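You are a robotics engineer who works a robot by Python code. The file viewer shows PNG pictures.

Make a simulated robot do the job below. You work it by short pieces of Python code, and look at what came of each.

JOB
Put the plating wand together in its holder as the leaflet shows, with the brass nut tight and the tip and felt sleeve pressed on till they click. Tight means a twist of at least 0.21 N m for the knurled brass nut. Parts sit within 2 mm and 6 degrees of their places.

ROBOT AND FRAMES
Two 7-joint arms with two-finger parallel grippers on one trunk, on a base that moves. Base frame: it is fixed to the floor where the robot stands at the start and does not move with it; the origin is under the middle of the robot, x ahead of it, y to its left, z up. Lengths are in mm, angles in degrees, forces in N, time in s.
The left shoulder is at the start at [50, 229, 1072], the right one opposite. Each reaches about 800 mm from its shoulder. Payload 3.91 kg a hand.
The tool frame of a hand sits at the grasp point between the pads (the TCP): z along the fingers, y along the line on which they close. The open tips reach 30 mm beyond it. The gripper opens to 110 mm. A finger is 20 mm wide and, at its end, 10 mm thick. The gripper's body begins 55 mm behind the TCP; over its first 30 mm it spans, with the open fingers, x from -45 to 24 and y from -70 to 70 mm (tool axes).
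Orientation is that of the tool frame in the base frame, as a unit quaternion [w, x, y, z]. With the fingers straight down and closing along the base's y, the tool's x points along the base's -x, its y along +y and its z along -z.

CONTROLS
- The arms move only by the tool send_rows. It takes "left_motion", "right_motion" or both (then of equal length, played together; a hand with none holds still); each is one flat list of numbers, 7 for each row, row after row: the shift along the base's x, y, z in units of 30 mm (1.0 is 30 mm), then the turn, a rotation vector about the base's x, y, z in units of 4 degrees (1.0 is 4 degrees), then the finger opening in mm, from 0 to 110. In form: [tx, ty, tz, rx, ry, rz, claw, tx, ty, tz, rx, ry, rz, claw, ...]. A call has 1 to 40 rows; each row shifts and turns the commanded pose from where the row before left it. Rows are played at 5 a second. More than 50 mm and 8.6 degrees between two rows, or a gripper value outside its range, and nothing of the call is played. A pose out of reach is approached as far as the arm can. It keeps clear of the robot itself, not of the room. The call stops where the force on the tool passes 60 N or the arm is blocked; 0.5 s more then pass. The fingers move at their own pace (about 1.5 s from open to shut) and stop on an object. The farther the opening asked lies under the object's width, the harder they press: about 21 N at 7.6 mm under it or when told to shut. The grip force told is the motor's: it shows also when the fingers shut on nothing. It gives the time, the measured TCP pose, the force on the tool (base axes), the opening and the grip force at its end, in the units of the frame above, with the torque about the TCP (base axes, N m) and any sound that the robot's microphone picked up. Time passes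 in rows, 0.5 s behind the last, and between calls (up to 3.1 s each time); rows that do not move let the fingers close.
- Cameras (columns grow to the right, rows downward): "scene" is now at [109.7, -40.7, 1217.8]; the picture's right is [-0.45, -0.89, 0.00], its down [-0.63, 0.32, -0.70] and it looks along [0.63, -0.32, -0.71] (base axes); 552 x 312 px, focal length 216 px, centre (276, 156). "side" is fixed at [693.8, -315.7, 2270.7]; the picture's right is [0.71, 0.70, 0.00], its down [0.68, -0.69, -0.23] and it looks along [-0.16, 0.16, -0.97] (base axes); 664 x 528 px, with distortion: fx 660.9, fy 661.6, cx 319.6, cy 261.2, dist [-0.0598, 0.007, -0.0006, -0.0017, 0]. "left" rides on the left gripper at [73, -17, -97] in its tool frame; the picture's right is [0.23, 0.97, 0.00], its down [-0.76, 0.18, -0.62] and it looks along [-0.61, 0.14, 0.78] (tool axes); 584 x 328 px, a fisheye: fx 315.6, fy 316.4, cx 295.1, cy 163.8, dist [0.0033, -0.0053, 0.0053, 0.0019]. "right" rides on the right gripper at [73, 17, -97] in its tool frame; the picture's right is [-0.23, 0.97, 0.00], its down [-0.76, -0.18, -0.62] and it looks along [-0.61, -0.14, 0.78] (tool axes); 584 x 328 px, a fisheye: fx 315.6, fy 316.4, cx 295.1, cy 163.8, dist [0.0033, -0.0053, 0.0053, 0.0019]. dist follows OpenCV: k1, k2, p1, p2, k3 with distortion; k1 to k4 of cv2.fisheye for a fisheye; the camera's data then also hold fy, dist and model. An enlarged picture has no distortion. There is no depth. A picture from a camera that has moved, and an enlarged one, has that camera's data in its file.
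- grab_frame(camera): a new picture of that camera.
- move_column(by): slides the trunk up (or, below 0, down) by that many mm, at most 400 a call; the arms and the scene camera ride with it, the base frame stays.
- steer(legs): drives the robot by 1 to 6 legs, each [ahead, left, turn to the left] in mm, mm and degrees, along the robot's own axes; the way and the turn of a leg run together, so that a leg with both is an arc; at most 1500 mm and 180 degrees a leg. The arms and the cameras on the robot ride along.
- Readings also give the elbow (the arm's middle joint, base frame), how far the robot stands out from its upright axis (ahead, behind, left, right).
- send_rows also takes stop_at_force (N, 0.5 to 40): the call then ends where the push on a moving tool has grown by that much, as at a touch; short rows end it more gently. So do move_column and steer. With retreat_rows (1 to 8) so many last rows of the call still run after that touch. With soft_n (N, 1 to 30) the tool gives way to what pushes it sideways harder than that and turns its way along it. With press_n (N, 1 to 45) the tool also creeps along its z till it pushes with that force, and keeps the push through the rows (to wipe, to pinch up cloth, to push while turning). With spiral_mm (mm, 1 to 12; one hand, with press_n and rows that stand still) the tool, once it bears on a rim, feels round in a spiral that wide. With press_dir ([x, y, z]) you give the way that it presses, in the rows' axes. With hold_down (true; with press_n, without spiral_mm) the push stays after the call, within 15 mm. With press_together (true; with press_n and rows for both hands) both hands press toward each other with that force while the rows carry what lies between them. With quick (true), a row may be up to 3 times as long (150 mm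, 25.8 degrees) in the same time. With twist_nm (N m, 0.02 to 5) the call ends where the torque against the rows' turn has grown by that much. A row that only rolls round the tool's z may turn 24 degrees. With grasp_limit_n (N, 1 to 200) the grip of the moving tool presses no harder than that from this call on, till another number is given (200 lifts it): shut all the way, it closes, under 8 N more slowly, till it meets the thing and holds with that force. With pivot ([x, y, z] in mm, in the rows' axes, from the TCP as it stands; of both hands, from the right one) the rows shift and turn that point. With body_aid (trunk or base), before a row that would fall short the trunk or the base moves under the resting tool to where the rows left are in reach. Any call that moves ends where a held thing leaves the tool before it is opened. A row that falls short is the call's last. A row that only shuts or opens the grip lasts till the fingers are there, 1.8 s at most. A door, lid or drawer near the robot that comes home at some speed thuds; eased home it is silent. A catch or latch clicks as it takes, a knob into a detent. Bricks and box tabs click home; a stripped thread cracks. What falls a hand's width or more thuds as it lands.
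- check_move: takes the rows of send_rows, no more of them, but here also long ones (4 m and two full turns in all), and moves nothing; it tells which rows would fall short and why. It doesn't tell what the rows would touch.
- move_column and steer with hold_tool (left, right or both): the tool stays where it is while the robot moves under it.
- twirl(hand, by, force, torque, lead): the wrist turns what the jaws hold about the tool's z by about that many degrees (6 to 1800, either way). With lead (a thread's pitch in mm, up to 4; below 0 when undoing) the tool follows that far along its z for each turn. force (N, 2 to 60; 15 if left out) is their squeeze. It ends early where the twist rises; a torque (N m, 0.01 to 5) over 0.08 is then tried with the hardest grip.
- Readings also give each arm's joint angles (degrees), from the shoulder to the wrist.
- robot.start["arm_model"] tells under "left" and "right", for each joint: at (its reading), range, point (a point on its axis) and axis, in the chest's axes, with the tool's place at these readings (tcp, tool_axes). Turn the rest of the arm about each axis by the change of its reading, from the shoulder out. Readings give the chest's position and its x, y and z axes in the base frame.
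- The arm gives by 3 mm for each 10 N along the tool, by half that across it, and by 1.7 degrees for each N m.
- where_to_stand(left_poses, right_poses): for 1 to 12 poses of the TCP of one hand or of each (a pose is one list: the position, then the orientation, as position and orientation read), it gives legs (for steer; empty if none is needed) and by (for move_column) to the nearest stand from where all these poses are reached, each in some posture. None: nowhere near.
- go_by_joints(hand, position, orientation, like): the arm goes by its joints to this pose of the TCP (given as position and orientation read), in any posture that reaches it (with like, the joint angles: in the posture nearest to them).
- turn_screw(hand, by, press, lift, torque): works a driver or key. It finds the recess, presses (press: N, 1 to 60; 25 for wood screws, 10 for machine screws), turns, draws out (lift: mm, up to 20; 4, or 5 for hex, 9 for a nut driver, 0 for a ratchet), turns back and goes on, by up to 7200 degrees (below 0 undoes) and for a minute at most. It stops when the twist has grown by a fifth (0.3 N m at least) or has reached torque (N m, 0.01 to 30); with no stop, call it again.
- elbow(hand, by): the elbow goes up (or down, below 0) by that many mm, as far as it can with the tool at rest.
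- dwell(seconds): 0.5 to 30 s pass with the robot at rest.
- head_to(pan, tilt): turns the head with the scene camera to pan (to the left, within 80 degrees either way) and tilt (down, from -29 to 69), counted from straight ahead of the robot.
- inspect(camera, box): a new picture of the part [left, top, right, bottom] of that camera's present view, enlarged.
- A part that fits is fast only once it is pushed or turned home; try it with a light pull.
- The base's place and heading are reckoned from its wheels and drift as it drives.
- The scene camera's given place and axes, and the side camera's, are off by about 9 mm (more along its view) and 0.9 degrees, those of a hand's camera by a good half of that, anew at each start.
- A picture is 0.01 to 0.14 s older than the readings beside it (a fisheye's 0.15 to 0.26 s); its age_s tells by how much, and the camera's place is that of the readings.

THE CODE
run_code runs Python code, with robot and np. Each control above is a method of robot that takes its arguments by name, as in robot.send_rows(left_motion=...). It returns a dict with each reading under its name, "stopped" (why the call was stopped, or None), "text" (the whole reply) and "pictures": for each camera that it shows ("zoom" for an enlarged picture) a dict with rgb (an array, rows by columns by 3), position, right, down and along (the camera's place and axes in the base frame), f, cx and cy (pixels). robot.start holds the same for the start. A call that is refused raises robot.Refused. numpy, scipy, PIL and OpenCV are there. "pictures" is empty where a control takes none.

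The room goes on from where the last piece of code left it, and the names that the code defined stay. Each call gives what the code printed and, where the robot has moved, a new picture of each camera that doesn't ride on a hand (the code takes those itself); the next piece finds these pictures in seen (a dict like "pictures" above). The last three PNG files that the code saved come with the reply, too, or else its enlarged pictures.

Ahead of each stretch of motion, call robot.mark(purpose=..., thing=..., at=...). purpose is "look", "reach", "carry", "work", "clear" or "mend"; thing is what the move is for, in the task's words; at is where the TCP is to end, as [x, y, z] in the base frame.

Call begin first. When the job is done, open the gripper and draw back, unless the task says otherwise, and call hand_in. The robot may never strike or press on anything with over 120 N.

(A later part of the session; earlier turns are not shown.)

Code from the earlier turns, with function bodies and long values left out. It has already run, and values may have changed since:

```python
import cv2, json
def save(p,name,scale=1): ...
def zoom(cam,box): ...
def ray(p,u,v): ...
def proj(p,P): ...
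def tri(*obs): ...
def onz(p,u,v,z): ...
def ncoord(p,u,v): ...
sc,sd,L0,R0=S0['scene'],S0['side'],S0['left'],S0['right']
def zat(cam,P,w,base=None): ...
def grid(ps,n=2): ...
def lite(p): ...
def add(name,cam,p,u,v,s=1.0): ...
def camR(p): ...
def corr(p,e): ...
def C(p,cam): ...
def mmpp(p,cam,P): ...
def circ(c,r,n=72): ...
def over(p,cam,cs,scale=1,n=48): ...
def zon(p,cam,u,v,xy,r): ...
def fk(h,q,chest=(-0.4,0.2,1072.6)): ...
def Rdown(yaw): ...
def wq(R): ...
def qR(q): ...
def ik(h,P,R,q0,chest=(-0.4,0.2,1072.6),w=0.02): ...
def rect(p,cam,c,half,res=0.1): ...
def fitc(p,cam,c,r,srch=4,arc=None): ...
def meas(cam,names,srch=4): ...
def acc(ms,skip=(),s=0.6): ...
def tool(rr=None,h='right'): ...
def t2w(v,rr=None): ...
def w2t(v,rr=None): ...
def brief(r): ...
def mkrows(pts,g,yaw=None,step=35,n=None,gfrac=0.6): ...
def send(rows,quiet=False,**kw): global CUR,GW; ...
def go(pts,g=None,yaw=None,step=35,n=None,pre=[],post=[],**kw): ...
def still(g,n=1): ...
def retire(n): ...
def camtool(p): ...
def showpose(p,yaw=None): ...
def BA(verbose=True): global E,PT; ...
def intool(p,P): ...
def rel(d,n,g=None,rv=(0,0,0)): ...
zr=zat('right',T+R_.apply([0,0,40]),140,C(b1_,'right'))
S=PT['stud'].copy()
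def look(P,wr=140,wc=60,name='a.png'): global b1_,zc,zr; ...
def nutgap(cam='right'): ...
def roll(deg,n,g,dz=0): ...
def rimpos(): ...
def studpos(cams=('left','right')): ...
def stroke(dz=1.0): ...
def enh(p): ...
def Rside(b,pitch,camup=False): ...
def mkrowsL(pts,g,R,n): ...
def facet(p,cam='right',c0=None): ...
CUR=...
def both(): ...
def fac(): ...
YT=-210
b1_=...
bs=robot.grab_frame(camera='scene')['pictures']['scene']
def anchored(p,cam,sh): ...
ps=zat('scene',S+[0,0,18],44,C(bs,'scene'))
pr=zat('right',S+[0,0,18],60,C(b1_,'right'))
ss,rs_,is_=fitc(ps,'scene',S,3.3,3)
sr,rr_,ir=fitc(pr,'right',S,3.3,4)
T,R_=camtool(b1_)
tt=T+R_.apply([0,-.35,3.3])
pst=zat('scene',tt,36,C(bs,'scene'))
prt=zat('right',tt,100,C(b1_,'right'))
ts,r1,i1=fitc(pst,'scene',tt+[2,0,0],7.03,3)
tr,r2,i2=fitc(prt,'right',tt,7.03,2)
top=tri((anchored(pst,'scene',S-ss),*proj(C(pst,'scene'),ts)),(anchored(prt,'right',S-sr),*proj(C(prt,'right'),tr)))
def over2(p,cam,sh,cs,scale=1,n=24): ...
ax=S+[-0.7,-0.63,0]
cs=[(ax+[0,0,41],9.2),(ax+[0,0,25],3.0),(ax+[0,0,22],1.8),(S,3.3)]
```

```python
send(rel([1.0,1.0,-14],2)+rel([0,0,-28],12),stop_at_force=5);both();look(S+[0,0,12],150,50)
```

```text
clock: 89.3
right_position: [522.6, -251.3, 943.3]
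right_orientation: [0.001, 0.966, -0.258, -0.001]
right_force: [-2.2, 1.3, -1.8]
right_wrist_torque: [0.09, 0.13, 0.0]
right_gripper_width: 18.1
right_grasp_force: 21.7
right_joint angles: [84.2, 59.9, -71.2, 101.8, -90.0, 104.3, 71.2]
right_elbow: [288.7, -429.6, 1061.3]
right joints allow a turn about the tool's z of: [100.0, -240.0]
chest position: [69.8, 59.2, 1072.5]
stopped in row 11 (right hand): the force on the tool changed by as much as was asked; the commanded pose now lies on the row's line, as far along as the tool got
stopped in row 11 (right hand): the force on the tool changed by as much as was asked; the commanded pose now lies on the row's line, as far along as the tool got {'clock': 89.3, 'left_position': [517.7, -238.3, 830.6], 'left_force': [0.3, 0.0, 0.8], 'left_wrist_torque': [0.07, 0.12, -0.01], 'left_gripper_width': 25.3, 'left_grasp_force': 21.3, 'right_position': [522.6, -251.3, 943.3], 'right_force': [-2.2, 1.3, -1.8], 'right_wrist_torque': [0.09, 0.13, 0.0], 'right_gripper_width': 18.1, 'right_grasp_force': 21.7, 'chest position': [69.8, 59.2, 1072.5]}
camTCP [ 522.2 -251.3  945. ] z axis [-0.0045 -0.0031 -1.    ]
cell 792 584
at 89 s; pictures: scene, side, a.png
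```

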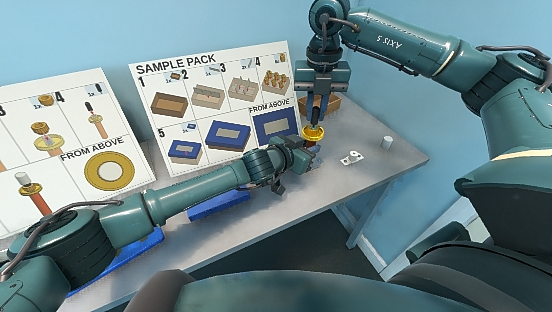

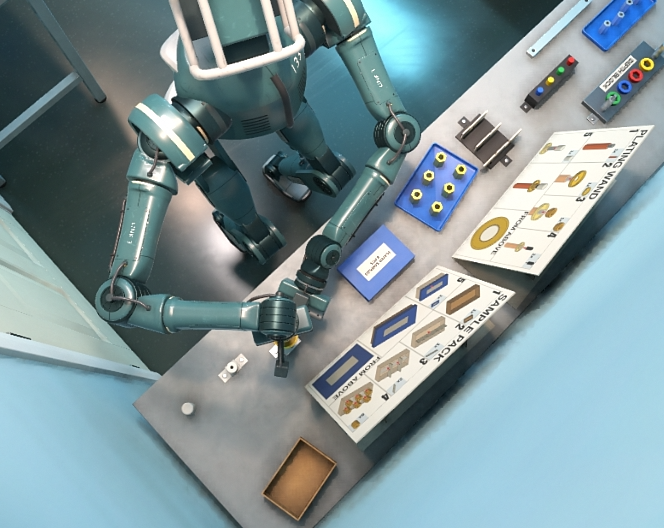

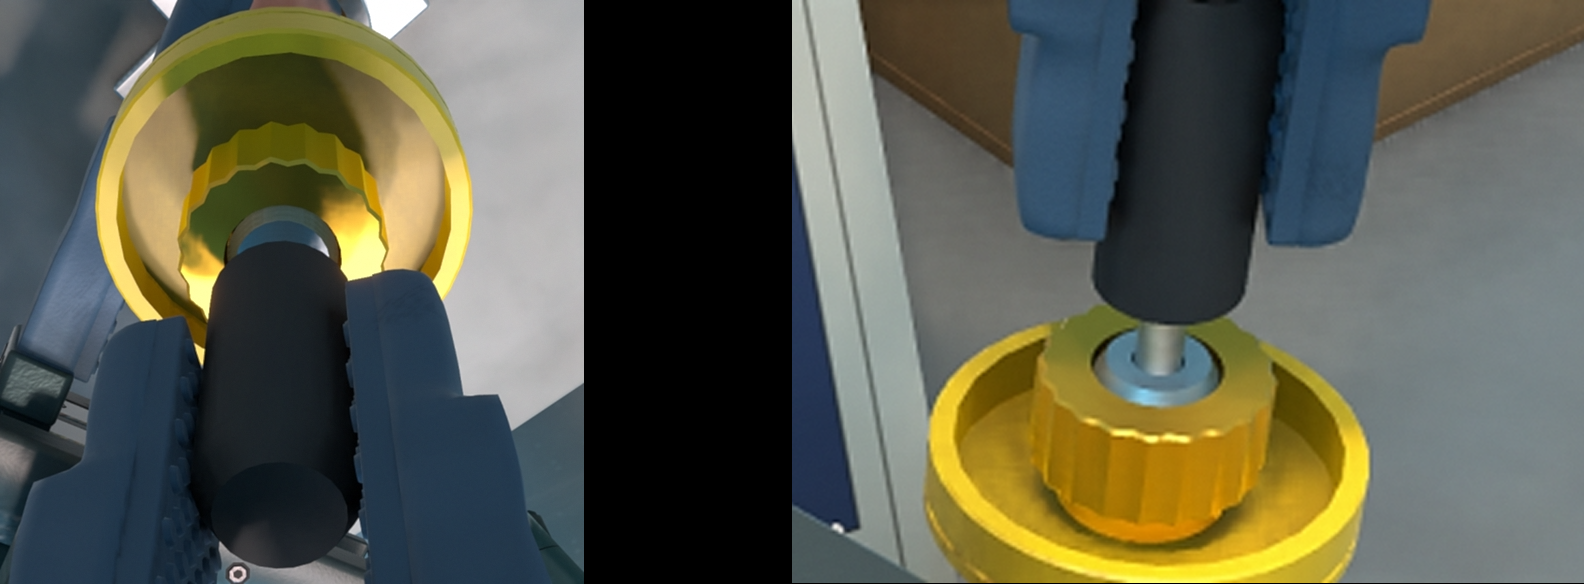

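```python
robot.mark(purpose='work',thing='tip',at=[float(S[0]),float(S[1]),932.])
send(rel([-0.6,0.35,0],1)+still(0,7),press_n=15);both();look(S+[0,0,12],150,50)
```

```text
clock: 91.0
right_position: [520.1, -251.5, 936.8]
right_orientation: [0.001, 0.966, -0.258, 0.001]
right_force: [-4.8, 0.4, 14.0]
right_mean force: [-2.73, 0.15, 9.92]
right_wrist_torque: [-0.03, 0.26, -0.01]
right_gripper_width: 18.1
right_grasp_force: 20.6
right_joint angles: [83.1, 60.2, -71.4, 102.2, -90.8, 103.1, 71.2]
right_elbow: [285.8, -430.0, 1058.1]
right joints allow a turn about the tool's z of: [100.0, -240.0]
chest position: [70.7, 59.7, 1073.2]
None {'clock': 91.0, 'left_position': [517.6, -238.1, 830.5], 'left_force': [2.7, -1.1, 0.1], 'left_mean force': [1.62, -0.98, 0.17], 'left_wrist_torque': [-0.04, 0.08, 0.02], 'left_gripper_width': 25.3, 'left_grasp_force': 20.5, 'right_position': [520.1, -251.5, 936.8], 'right_force': [-4.8, 0.4, 14.0], 'right_mean force': [-2.73, 0.15, 9.92], 'right_wrist_torque': [-0.03, 0.26, -0.01], 'right_gripper_width': 18.1, 'right_grasp_force': 20.6, 'chest position': [70.7, 59.7, 1073.2]}
camTCP [ 520.7 -250.6  937.4] z axis [ 0.0014 -0.0033 -1.    ]
cell 792 584
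at 91 s; pictures: scene, side, a.png
```

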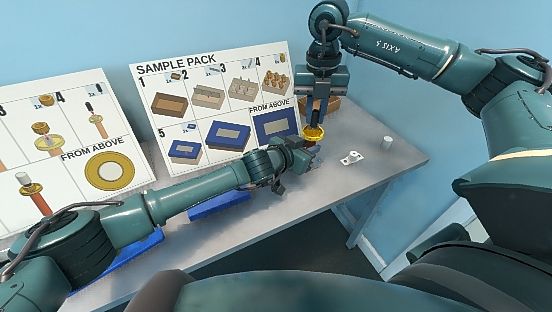

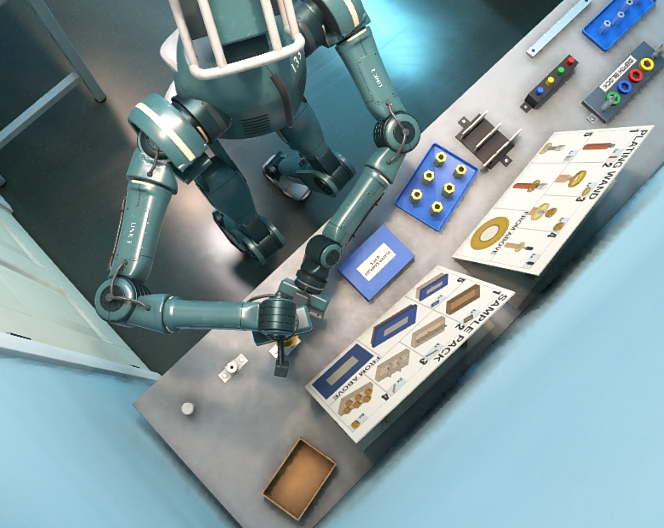

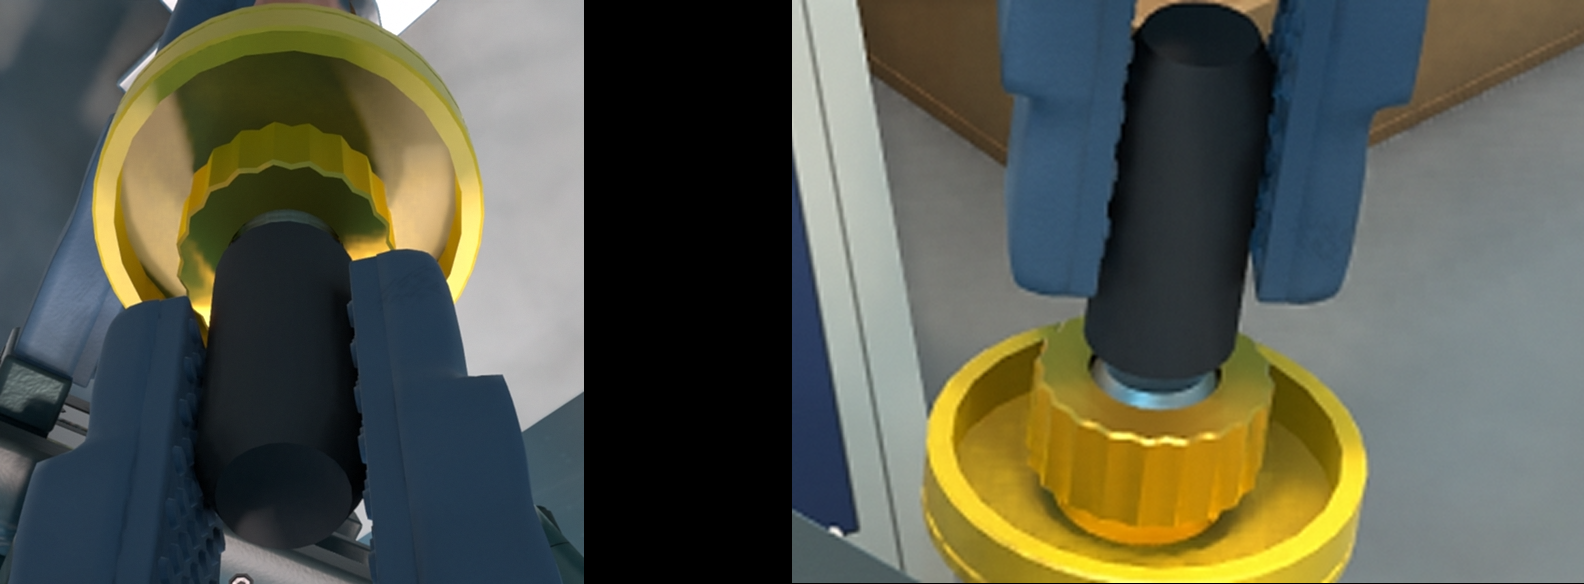

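```python
send(rel([-1.2,0.1,0],2)+still(0,7),press_n=24);both();look(S+[0,0,12],150,50)
```

```text
clock: 93.0
right_position: [520.1, -252.3, 930.8]
right_orientation: [0.001, 0.966, -0.26, 0.005]
right_force: [-3.8, -0.9, 23.3]
right_mean force: [-3.01, -0.75, 22.64]
right_wrist_torque: [-0.07, 0.1, -0.02]
right_gripper_width: 18.1
right_grasp_force: 20.7
right_joint angles: [82.4, 60.5, -71.6, 102.8, -91.6, 102.2, 71.5]
right_elbow: [288.6, -430.1, 1056.2]
right joints allow a turn about the tool's z of: [100.0, -240.0]
chest position: [70.2, 59.9, 1073.1]
heard: snap
None {'clock': 93.0, 'left_position': [517.4, -238.0, 830.4], 'left_force': [2.7, -1.7, -0.1], 'left_mean force': [2.05, -1.38, 0.18], 'left_wrist_torque': [-0.07, 0.03, 0.02], 'left_gripper_width': 25.3, 'left_grasp_force': 21.0, 'right_position': [520.1, -252.3, 930.8], 'right_force': [-3.8, -0.9, 23.3], 'right_mean force': [-3.01, -0.75, 22.64], 'right_wrist_torque': [-0.07, 0.1, -0.02], 'right_gripper_width': 18.1, 'right_grasp_force': 20.7, 'chest position': [70.2, 59.9, 1073.1], 'heard': 'snap'}
camTCP [ 521.5 -250.5  931.9] z axis [ 0.0094 -0.006  -0.9999]
cell 792 584
at 93 s; pictures: scene, side, a.png
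```

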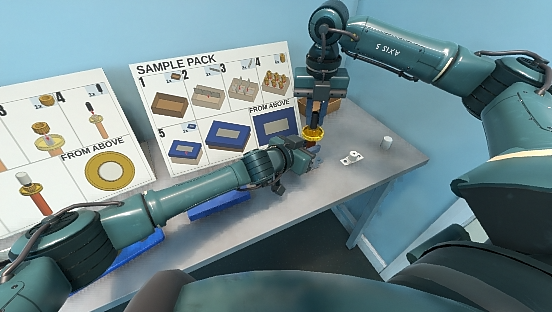

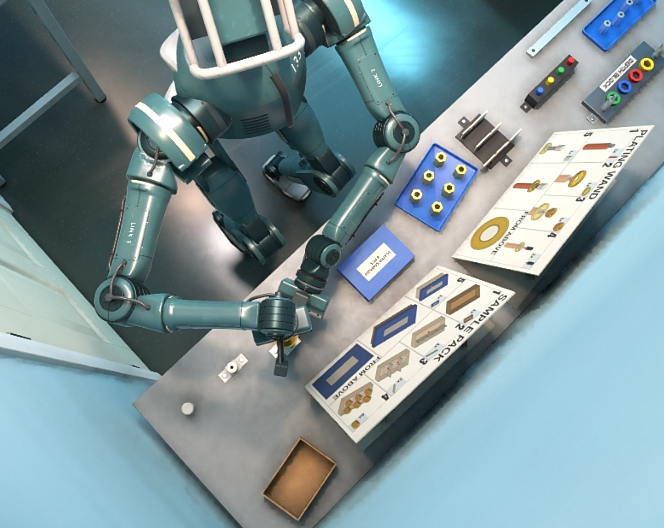

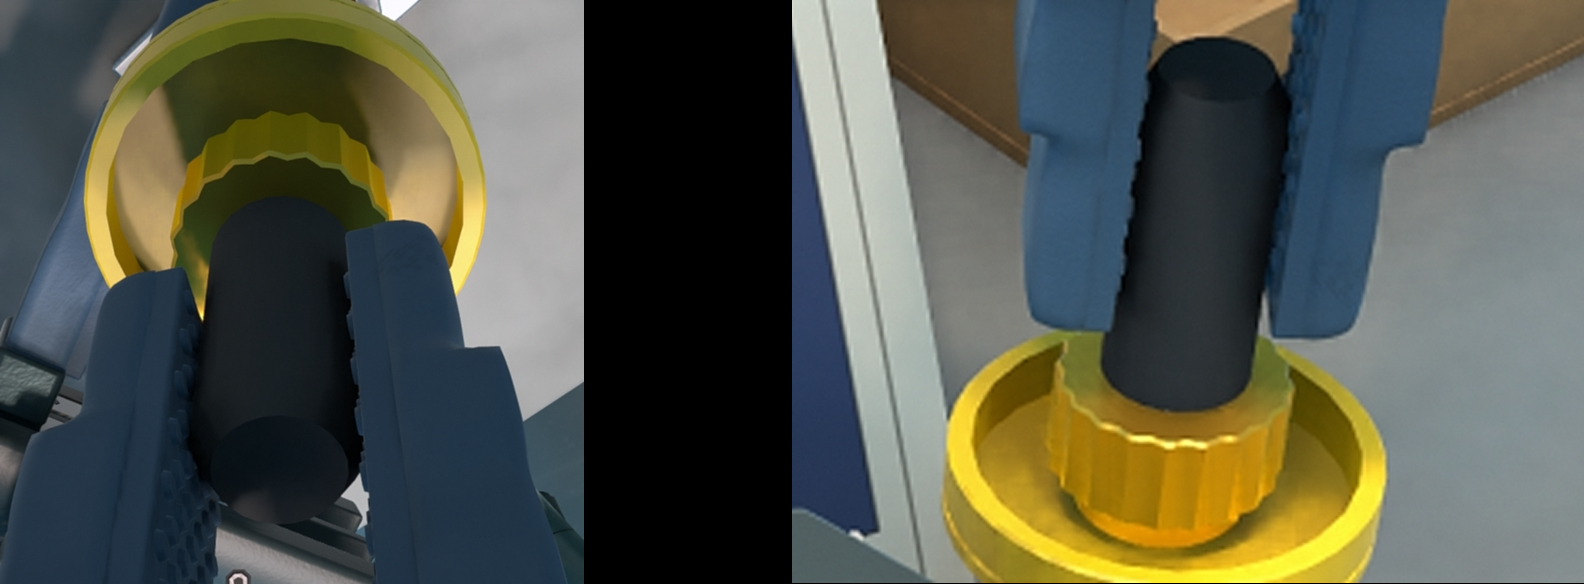

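```python
send(still(0,5),press_n=4,press_dir=[0,0,1]);both();look(S+[0,0,12],150,50)
m2,b2_=meas('scene',['slv'],3);zsv=zat('side',PT['slv'],50,C(sd,'side'));cc,r_,im=fitc(zsv,'side',PT['slv']-[0,0,3],13.6,4,arc=np.linspace(150,300,50));print(cc,r_)
save(grid([m2[0]['im'],im]),'b.png')
```

```text
clock: 94.3
right_position: [521.6, -251.5, 934.8]
right_orientation: [0.003, 0.966, -0.258, 0.001]
right_force: [0.1, -1.0, -6.1]
right_mean force: [0.74, -1.1, 1.16]
right_wrist_torque: [-0.06, -0.07, 0.0]
right_gripper_width: 18.1
right_grasp_force: 21.2
right_joint angles: [82.8, 60.3, -71.3, 102.6, -91.1, 103.1, 71.4]
right_elbow: [291.8, -430.9, 1056.6]
right joints allow a turn about the tool's z of: [100.0, -240.0]
chest position: [70.0, 59.0, 1072.7]
None {'clock': 94.3, 'left_position': [515.5, -238.0, 831.7], 'left_force': [-1.0, 0.4, 2.5], 'left_mean force': [-0.49, 0.82, 1.88], 'left_wrist_torque': [-0.08, -0.02, -0.03], 'left_gripper_width': 25.3, 'left_grasp_force': 20.8, 'right_position': [521.6, -251.5, 934.8], 'right_force': [0.1, -1.0, -6.1], 'right_mean force': [0.74, -1.1, 1.16], 'right_wrist_torque': [-0.06, -0.07, 0.0], 'right_gripper_width': 18.1, 'right_grasp_force': 21.2, 'chest position': [70.0, 59.0, 1072.7]}
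camTCP [ 521.3 -250.9  935.4] z axis [ 2.0e-04 -4.6e-03 -1.0e+00]
cell 792 584
[ 478.0109945  -512.65593543  780.45303936] 13.437287510733745
cell 261 261
at 94 s; pictures: scene, side, a.png, b.png
```

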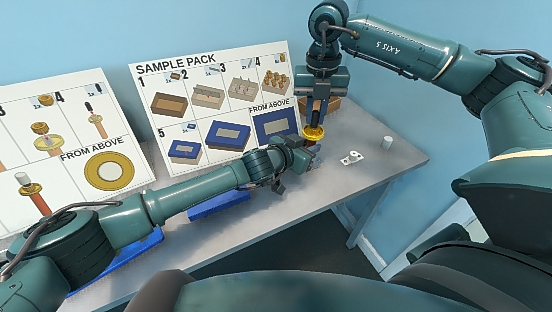

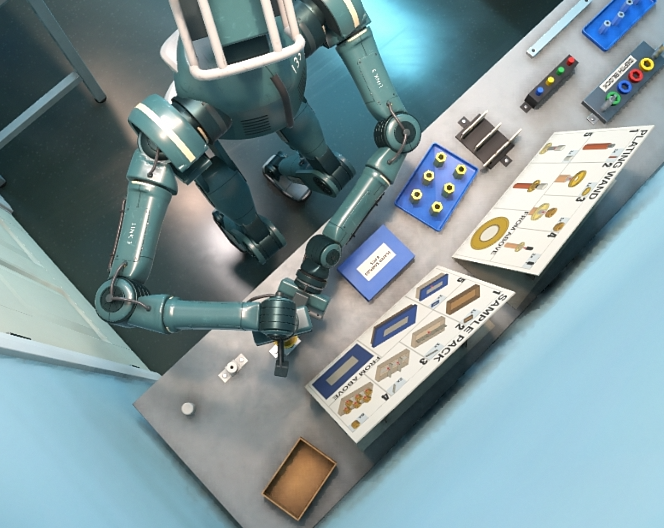

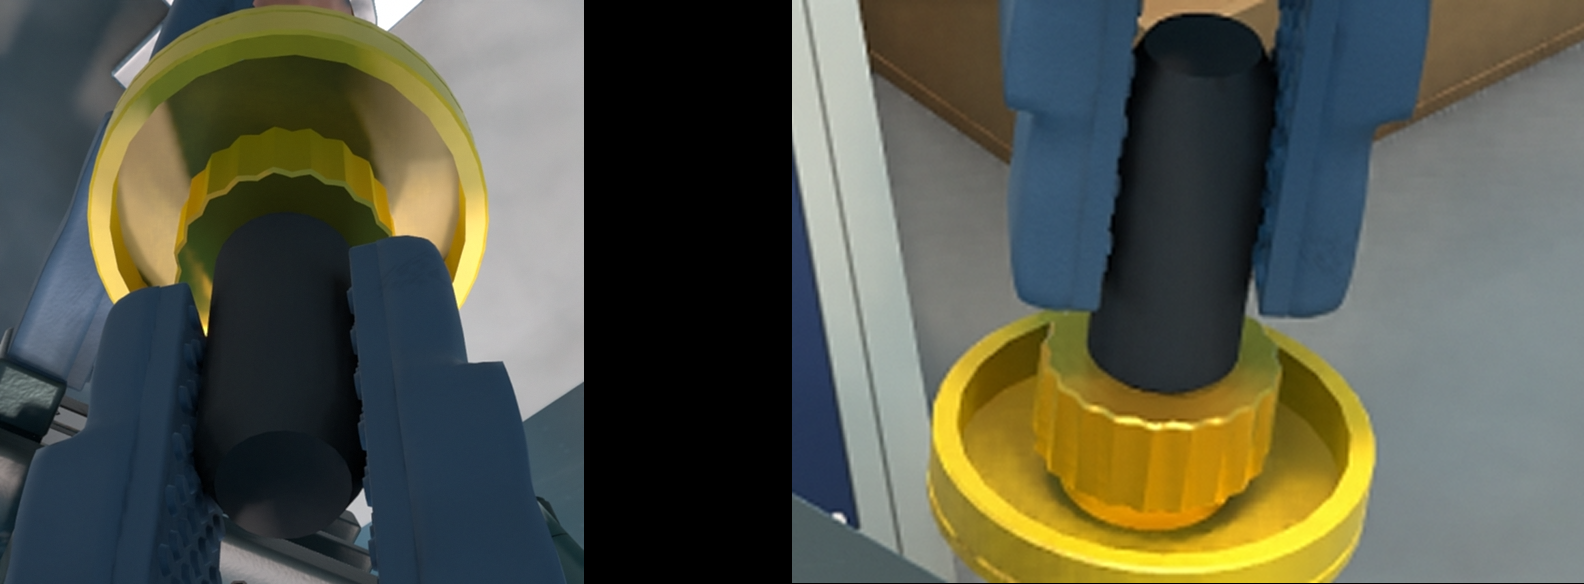

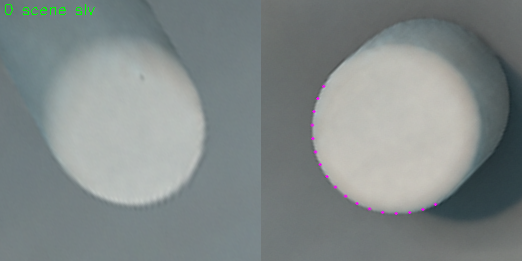

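```python
SV=PT['slv'].copy()
robot.mark(purpose='clear',thing='tip',at=[521,-252,972])
send(still(32,1)+rel([0,0,38],2,44),quiet=True)
robot.mark(purpose='reach',thing='felt sleeve',at=[float(SV[0]),float(SV[1]),787.])
rows=mkrows([[503,-350,958],[480,-485,872],[SV[0]-2,SV[1]+0.5,828]],44,YT,step=42)+still(44,2)
c=robot.check_move(right_motion=rows);print(c['text'],len(rows)//7)
if 'every row' in c['text']:
    send(rows);both()
    b1_=robot.grab_frame(camera='right')['pictures']['right'];showpose(b1_,YT);bs=robot.grab_frame(camera='scene')['pictures']['scene']
    pr=zat('right',SV-[0,0,15],130,C(b1_,'right'));ps=zat('scene',SV-[0,0,15],40,C(bs,'scene'))
    cs=[(SV-[0,0,3],13.5),(SV-[0,0,35.5],13.5)]
    save(grid([over(pr,'right',cs),over(ps,'scene',cs,1.8)]),'a.png');save(b1_,'b.png',1.5)
```

```text
every row is in reach 13
clock: 98.9
right_position: [474.3, -512.1, 829.6]
right_orientation: [0.0, 0.965, -0.261, 0.001]
right_force: [-0.6, -0.4, -0.5]
right_mean force: [-0.15, -0.37, 0.22]
right_wrist_torque: [0.01, -0.01, 0.01]
right_gripper_width: 43.7
right_grasp_force: 0.0
right_joint angles: [68.4, 82.5, -75.3, 79.4, -91.5, 82.9, 26.9]
right_elbow: [178.7, -474.1, 1057.6]
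right joints allow a turn about the tool's z of: [140.0, -200.0]
chest position: [69.4, 59.8, 1072.7]
None {'clock': 98.9, 'left_position': [515.3, -238.8, 830.1], 'left_force': [0.0, 1.0, -0.1], 'left_mean force': [-1.12, -0.7, 0.33], 'left_wrist_torque': [0.02, 0.0, -0.01], 'left_gripper_width': 25.3, 'left_grasp_force': 21.1, 'right_position': [474.3, -512.1, 829.6], 'right_force': [-0.6, -0.4, -0.5], 'right_mean force': [-0.15, -0.37, 0.22], 'right_wrist_torque': [0.01, -0.01, 0.01], 'right_gripper_width': 43.7, 'right_grasp_force': 0.0, 'chest position': [69.4, 59.8, 1072.7]}
camTCP [ 472.3 -511.2  830.3] rot err [ 0.07 -0.04 -0.29]
cell 994 584
at 99 s; pictures: scene, side, a.png, b.png
```

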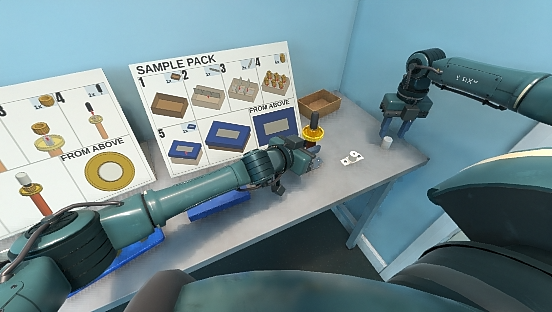

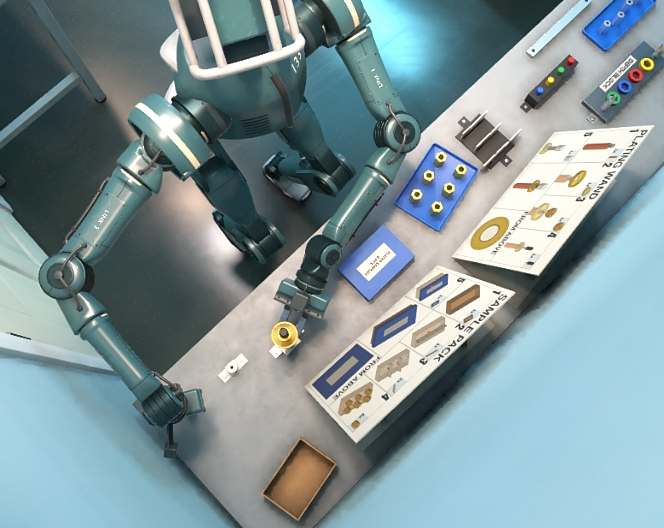

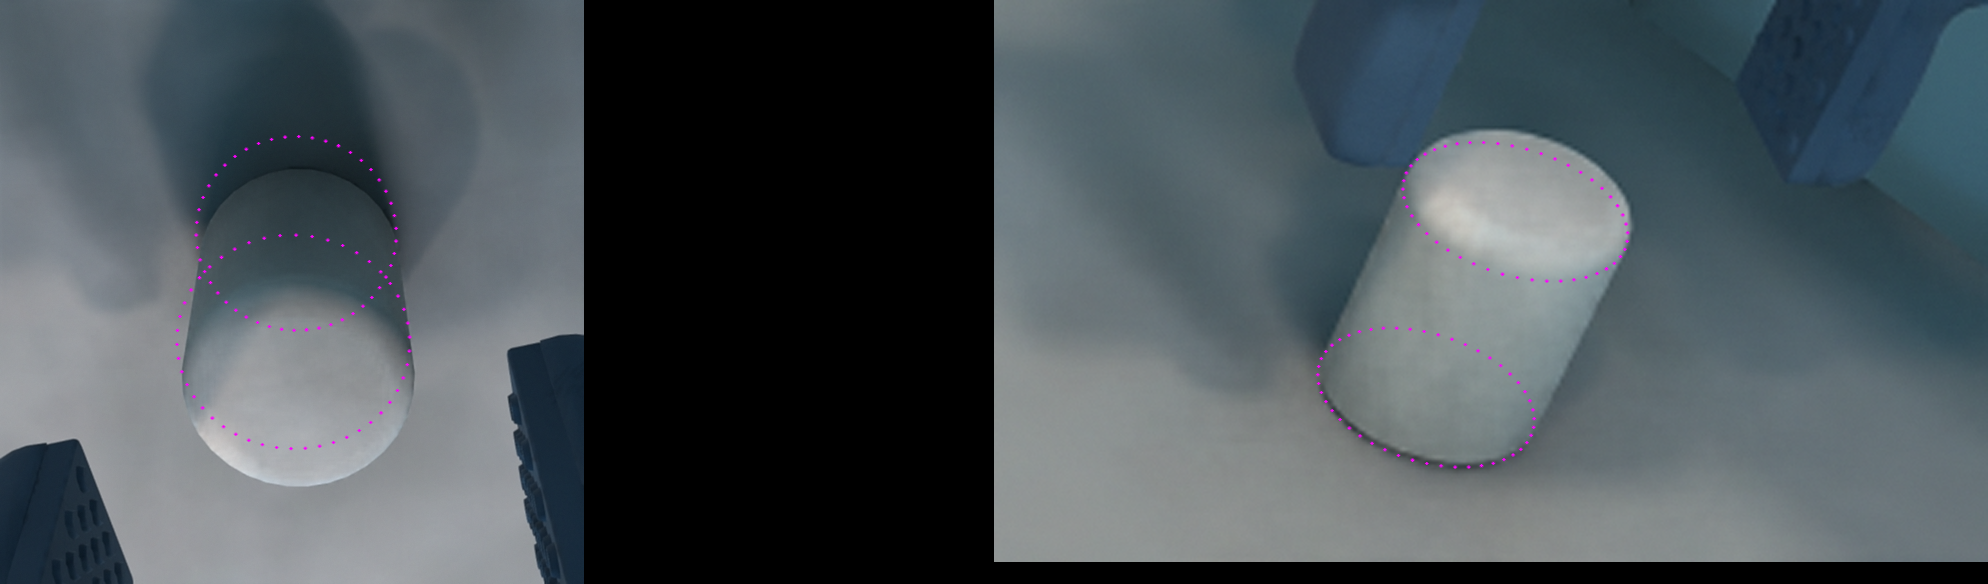

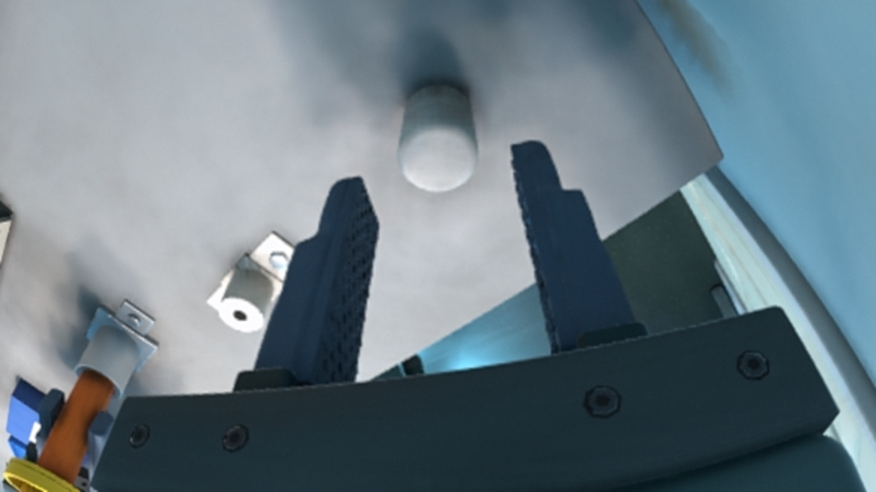

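```python
T,R_=camtool(b1_);cb,rb,im=fitc(pr,'right',[473.6,-510.3,748.3],13.5,1.5,arc=np.linspace(-110,25,50));print(cb,rb)
d=cb-R_.apply([0,-0.35,39])-T;print(d)
if np.linalg.norm(d[:2])<4:
    p0=tool()[0];send(mkrows([p0+[d[0],d[1],-20],p0+d],38,None,n=4)+still(38,1),quiet=True)
    b0_=robot.grab_frame(camera='right')['pictures']['right'];T,R_=camtool(b0_);p=zat('right',T+R_.apply([0,0,22]),150,C(b0_,'right'))
    c0=T+R_.apply([0,-.35,39]);c0[2]=748.3
    cb,rb,im0=fitc(p,'right',c0,13.5,3,arc=np.linspace(-110,25,50));e_=intool(b0_,cb);print(e_,rb)
    if abs(e_[0])<2 and abs(e_[1])<2:
        send(still(0,1))
    look(SV-[0,0,15],170,50);save(grid([im,im0]),'b.png')
```

```text
[ 473.75897453 -510.33629565  748.3       ] 13.652948231027723
[  1.23352271   0.482802   -43.02527213]
[-0.34131184  2.5481083  36.40014469] 13.522524703090241
camTCP [ 475.6 -510.2  784.7] z axis [-8.e-04 -9.e-04 -1.e+00]
cell 792 584
cell 261 261
at 100 s; pictures: scene, side, a.png, b.png
```

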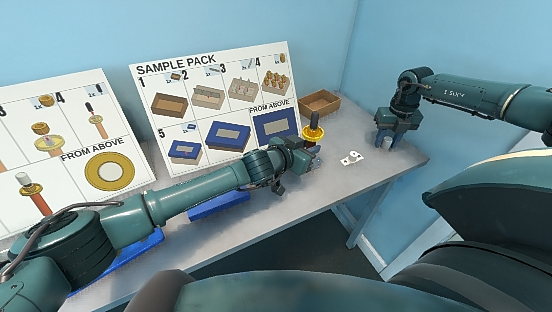

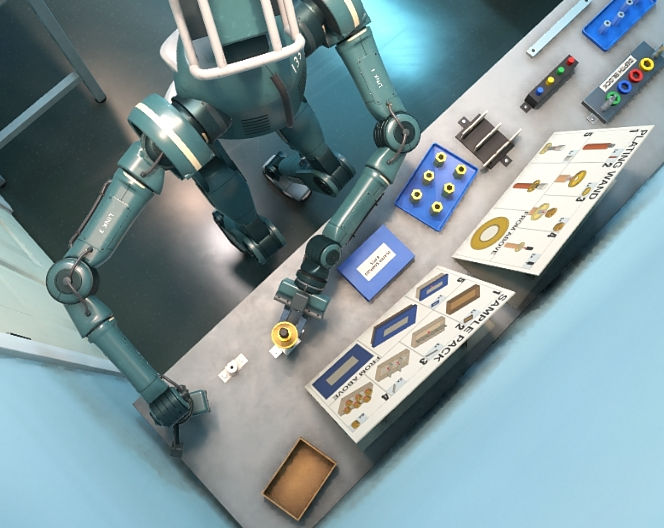

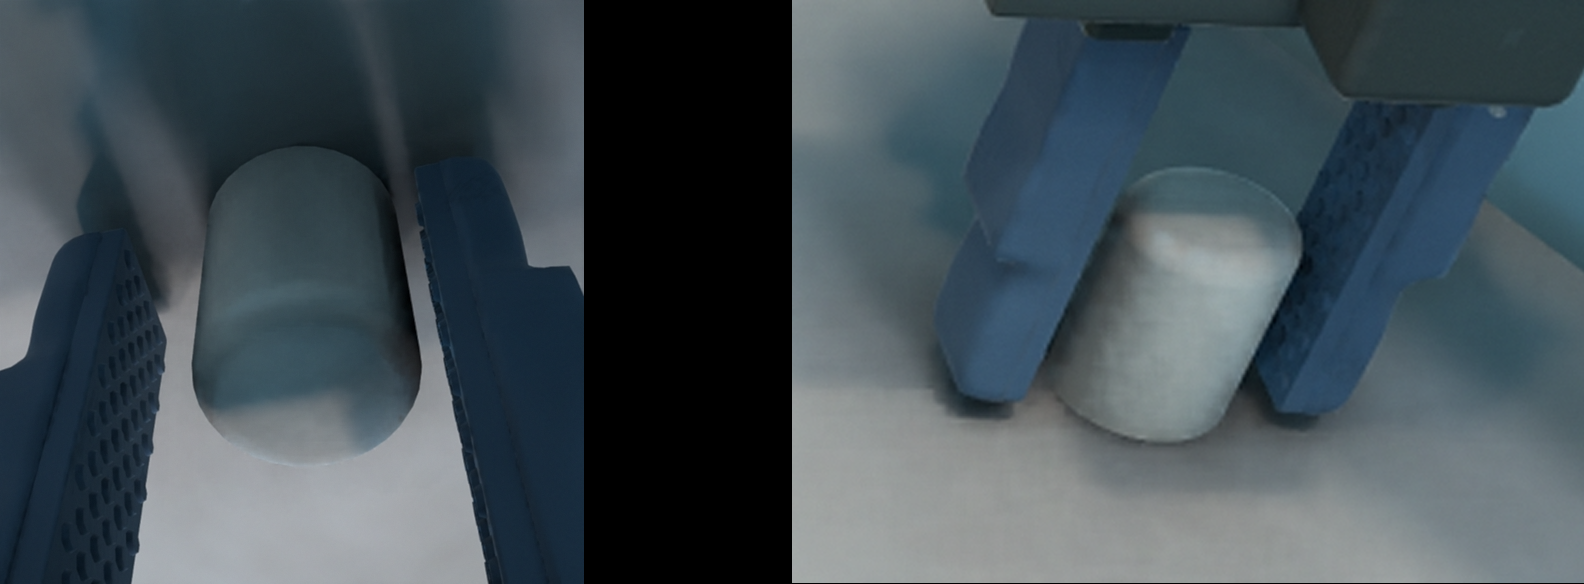

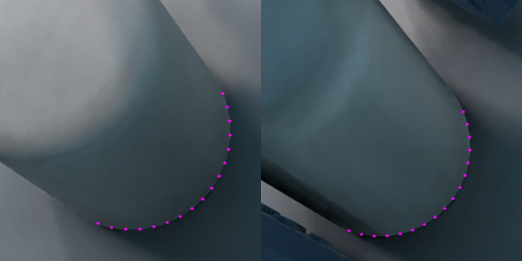

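```python
send(rel(R_.apply([-0.3,2.6,-0.5]),1,33)+still(0,1));
b0_=robot.grab_frame(camera='right')['pictures']['right'];T,R_=camtool(b0_);p=zat('right',T+R_.apply([0,0,22]),150,C(b0_,'right'))
c0=T+R_.apply([0,-.35,37]);cb,rb,im0=fitc(p,'right',c0,13.5,2,arc=np.linspace(-100,15,50));sb=intool(b0_,cb);print(sb,rb,T)
if 24<CUR['right_gripper_width']<29:
    robot.mark(purpose='carry',thing='felt sleeve',at=[float(S[0]),float(S[1]),940.])
    rows=mkrows([[477,-502,860],[498,-385,980],[521.3,-251.2,993]],0,None,step=42)+still(0,2)
    c=robot.check_move(right_motion=rows);print(c['text'],len(rows)//7)
    if 'every row' in c['text']:
        send(rows);look(S+[0,0,62],160,80)
```

```text
clock: 100.9
right_position: [473.9, -513.1, 786.2]
right_orientation: [0.0, 0.965, -0.261, 0.001]
right_force: [0.4, 0.2, -0.3]
right_wrist_torque: [0.01, 0.02, 0.02]
right_gripper_width: 26.1
right_grasp_force: 21.2
right_joint angles: [63.9, 80.5, -77.1, 76.7, -91.1, 76.5, 26.2]
right_elbow: [182.7, -474.7, 1049.0]
right joints allow a turn about the tool's z of: [140.0, -190.0]
chest position: [69.5, 59.8, 1072.7]
[ 0.07322161 -0.36002806 36.99996994] 13.502939551554741 [ 473.83801646 -511.5039309   787.00344706]
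every row is in reach 15
clock: 104.1
right_position: [522.7, -250.3, 993.5]
right_orientation: [0.0, 0.965, -0.261, 0.001]
right_force: [-0.6, 0.0, 0.8]
right_mean force: [0.23, 0.31, -0.1]
right_wrist_torque: [-0.01, 0.0, -0.03]
right_gripper_width: 26.1
right_grasp_force: 20.6
right_joint angles: [93.5, 58.7, -74.4, 99.2, -85.0, 108.0, 71.9]
right_elbow: [295.0, -424.0, 1089.8]
right joints allow a turn about the tool's z of: [100.0, -240.0]
chest position: [70.3, 59.2, 1073.2]
camTCP [ 522.7 -249.3  993.3] z axis [ 5.e-04  2.e-03 -1.e+00]
cell 792 584
at 104 s; pictures: scene, side, a.png
```

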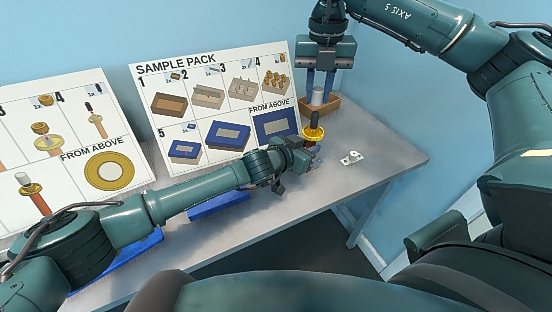

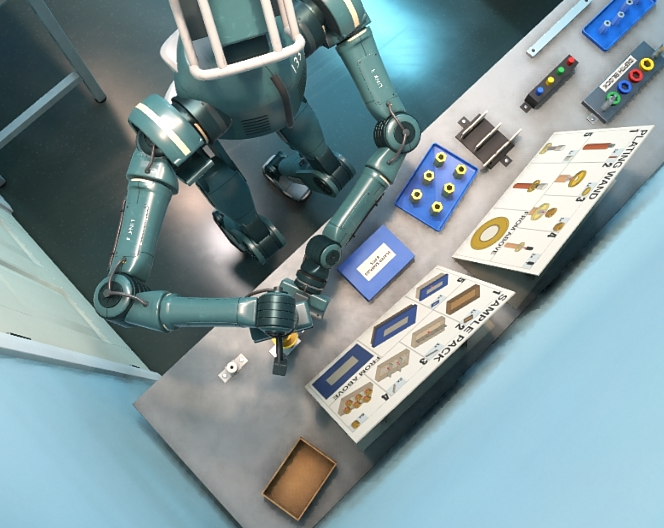

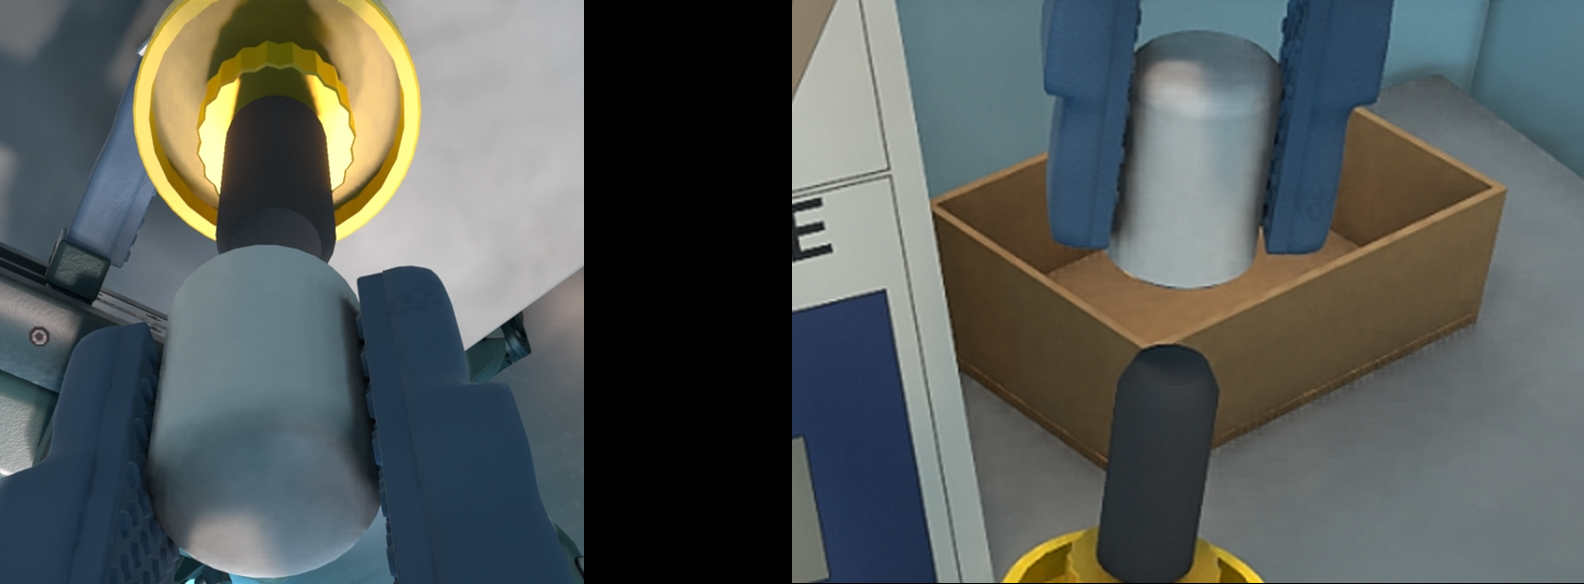

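```python
bs=robot.grab_frame(camera='scene')['pictures']['scene'];TT=S+[0,0,44.3]
ps=zat('scene',TT+[0,0,12],44,C(bs,'scene'));pr=zat('right',TT+[0,0,8],90,C(b1_,'right'))
T,R_=camtool(b1_)
ts,r1,i1=fitc(ps,'scene',TT+[1,0,0],7.03,4);tr,r2,i2=fitc(pr,'right',onz(C(zr,'right'),276,250,TT[2]),7.03,1.2,arc=np.linspace(-125,35,50));print(ts,r1,tr,r2)
cr,r3,i3=fitc(pr,'right',T+R_.apply(sb),13.5,1,arc=np.linspace(-110,25,50));cs_,r4,i4=fitc(ps,'scene',cr+[2,-1,0],13.5,3,arc=np.linspace(70,215,50));print(cr,r3,cs_,r4)
# hold the radii at their known values
def fixr(c,r,r0,p): v=(p['position']-c)*[1,1,0];return c+v/np.linalg.norm(v)*(r-r0)*1.2
tr=fixr(tr,r2,7.03,pr);cr=fixr(cr,r3,13.5,pr);cs_=fixr(cs_,r4,13.5,ps)
bot=tri((anchored(ps,'scene',TT-ts),*proj(C(ps,'scene'),cs_)),(anchored(pr,'right',TT-tr),*proj(C(pr,'right'),cr)));print('bottom - tip top',bot[0]-TT,bot[1],'hand only',cr-tr)
save(grid([i1,i2,i3,i4],4),'b.png')
```

```text
[ 523.95946974 -252.36210935  931.3024882 ] 6.959585777297215 [ 522.41298741 -250.3533982   931.3       ] 6.975910537105297
[ 523.01145439 -248.97765686  956.28056157] 13.440472666729404 [ 524.7897599  -250.70026505  956.28056157] 13.46373185255786
bottom - tip top [ 0.68537289  1.56783883 24.9975118 ] [0.2, 0.2] hand only [ 0.59460449  1.38115553 24.98056157]
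cell 261 261
at 104 s; pictures: b.png
```

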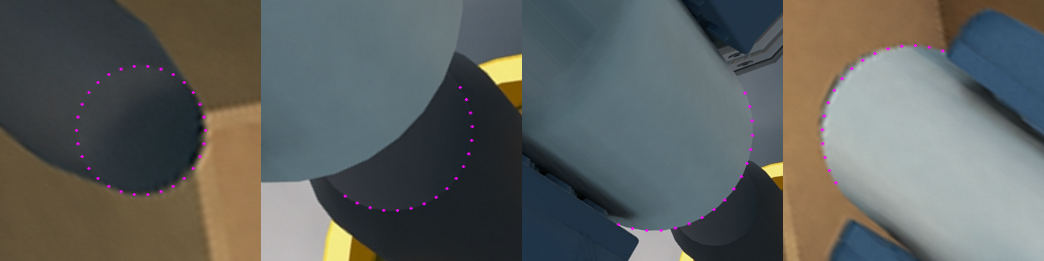

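```python
send(rel([-0.9,-1.5,-18],2)+rel([0,0,-38],13),stop_at_force=5);both();look(S+[0,0,30],160,60)
```

```text
clock: 107.8
right_position: [519.8, -252.3, 938.7]
right_orientation: [-0.001, 0.965, -0.261, 0.002]
right_force: [1.5, 0.2, 2.4]
right_wrist_torque: [0.01, -0.05, -0.02]
right_gripper_width: 26.1
right_grasp_force: 21.7
right_joint angles: [87.2, 61.2, -76.3, 102.6, -88.9, 101.2, 71.7]
right_elbow: [283.4, -430.3, 1069.2]
right joints allow a turn about the tool's z of: [100.0, -240.0]
chest position: [70.2, 59.3, 1073.3]
None {'clock': 107.8, 'left_position': [515.2, -238.9, 830.0], 'left_force': [-0.4, -1.1, -0.2], 'left_wrist_torque': [0.01, -0.11, -0.02], 'left_gripper_width': 25.3, 'left_grasp_force': 21.3, 'right_position': [519.8, -252.3, 938.7], 'right_force': [1.5, 0.2, 2.4], 'right_wrist_torque': [0.01, -0.05, -0.02], 'right_gripper_width': 26.1, 'right_grasp_force': 21.7, 'chest position': [70.2, 59.3, 1073.3]}
camTCP [ 521.  -251.8  938.9] z axis [ 3.e-03  9.e-04 -1.e+00]
cell 792 584
at 108 s; pictures: scene, side, a.png
```

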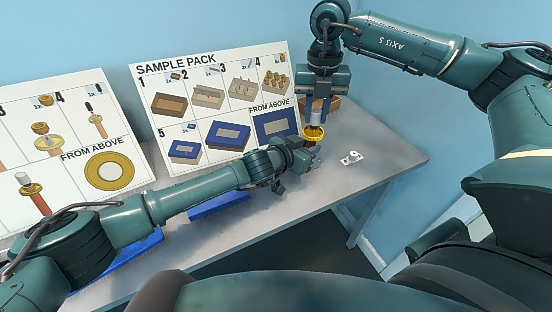

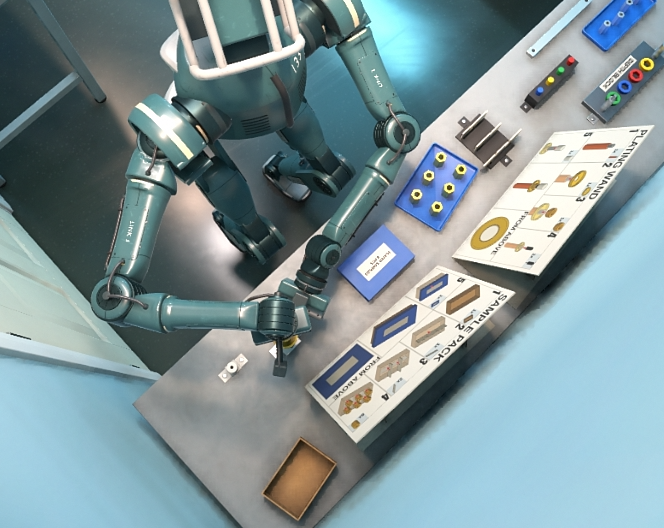

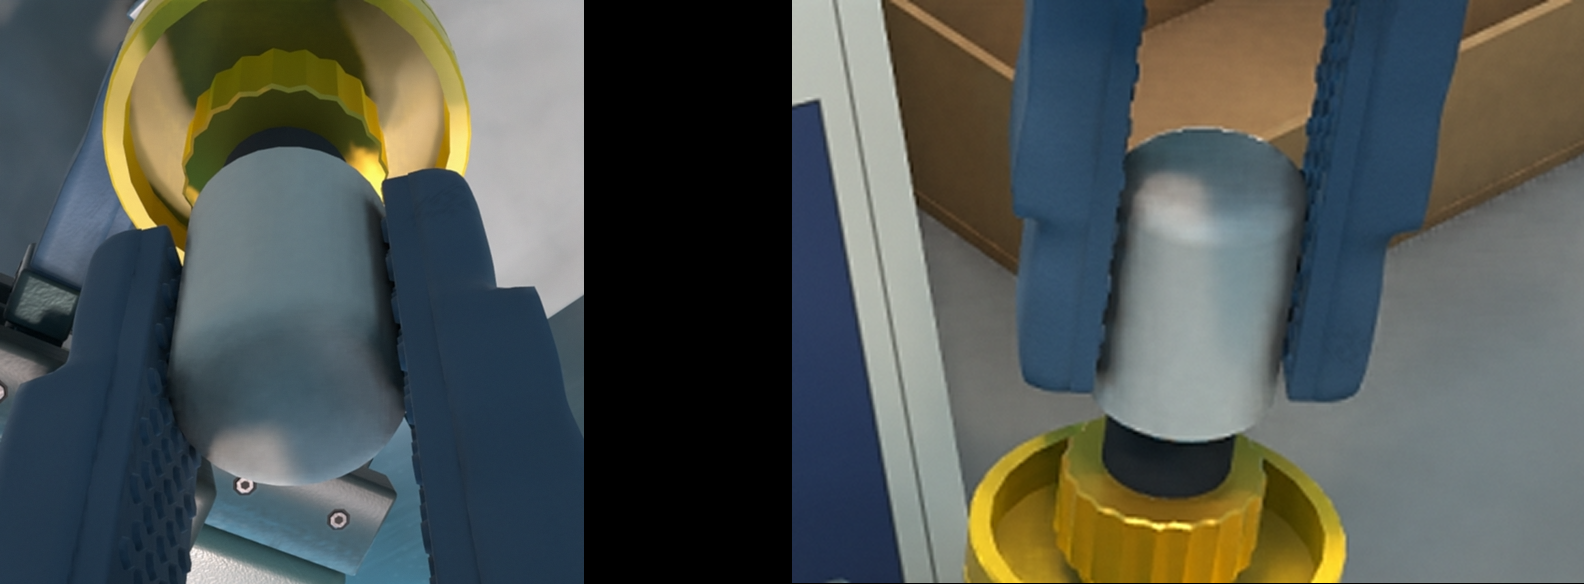

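```python
robot.mark(purpose='work',thing='felt sleeve',at=[float(S[0]),float(S[1]),935.])
send(still(0,8),press_n=20);both();look(S+[0,0,30],160,60)
```

```text
clock: 109.6
right_position: [520.9, -251.7, 936.8]
right_orientation: [0.0, 0.965, -0.261, 0.003]
right_force: [-0.4, -0.9, 19.9]
right_mean force: [-0.98, -0.84, 17.54]
right_wrist_torque: [-0.05, 0.12, -0.02]
right_gripper_width: 26.1
right_grasp_force: 20.4
right_joint angles: [86.9, 61.1, -76.3, 102.6, -89.2, 100.9, 71.7]
right_elbow: [287.6, -432.7, 1066.2]
right joints allow a turn about the tool's z of: [100.0, -240.0]
chest position: [69.6, 60.4, 1073.8]
heard: snap
None {'clock': 109.6, 'left_position': [515.1, -238.6, 829.9], 'left_force': [1.5, -0.8, -4.2], 'left_mean force': [0.59, -1.15, -2.61], 'left_wrist_torque': [-0.1, -0.08, -0.02], 'left_gripper_width': 25.3, 'left_grasp_force': 20.8, 'right_position': [520.9, -251.7, 936.8], 'right_force': [-0.4, -0.9, 19.9], 'right_mean force': [-0.98, -0.84, 17.54], 'right_wrist_torque': [-0.05, 0.12, -0.02], 'right_gripper_width': 26.1, 'right_grasp_force': 20.4, 'chest position': [69.6, 60.4, 1073.8], 'heard': 'snap'}
camTCP [ 520.1 -249.8  937.3] z axis [ 0.0062 -0.0019 -1.    ]
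cell 792 584
at 110 s; pictures: scene, side, a.png
```

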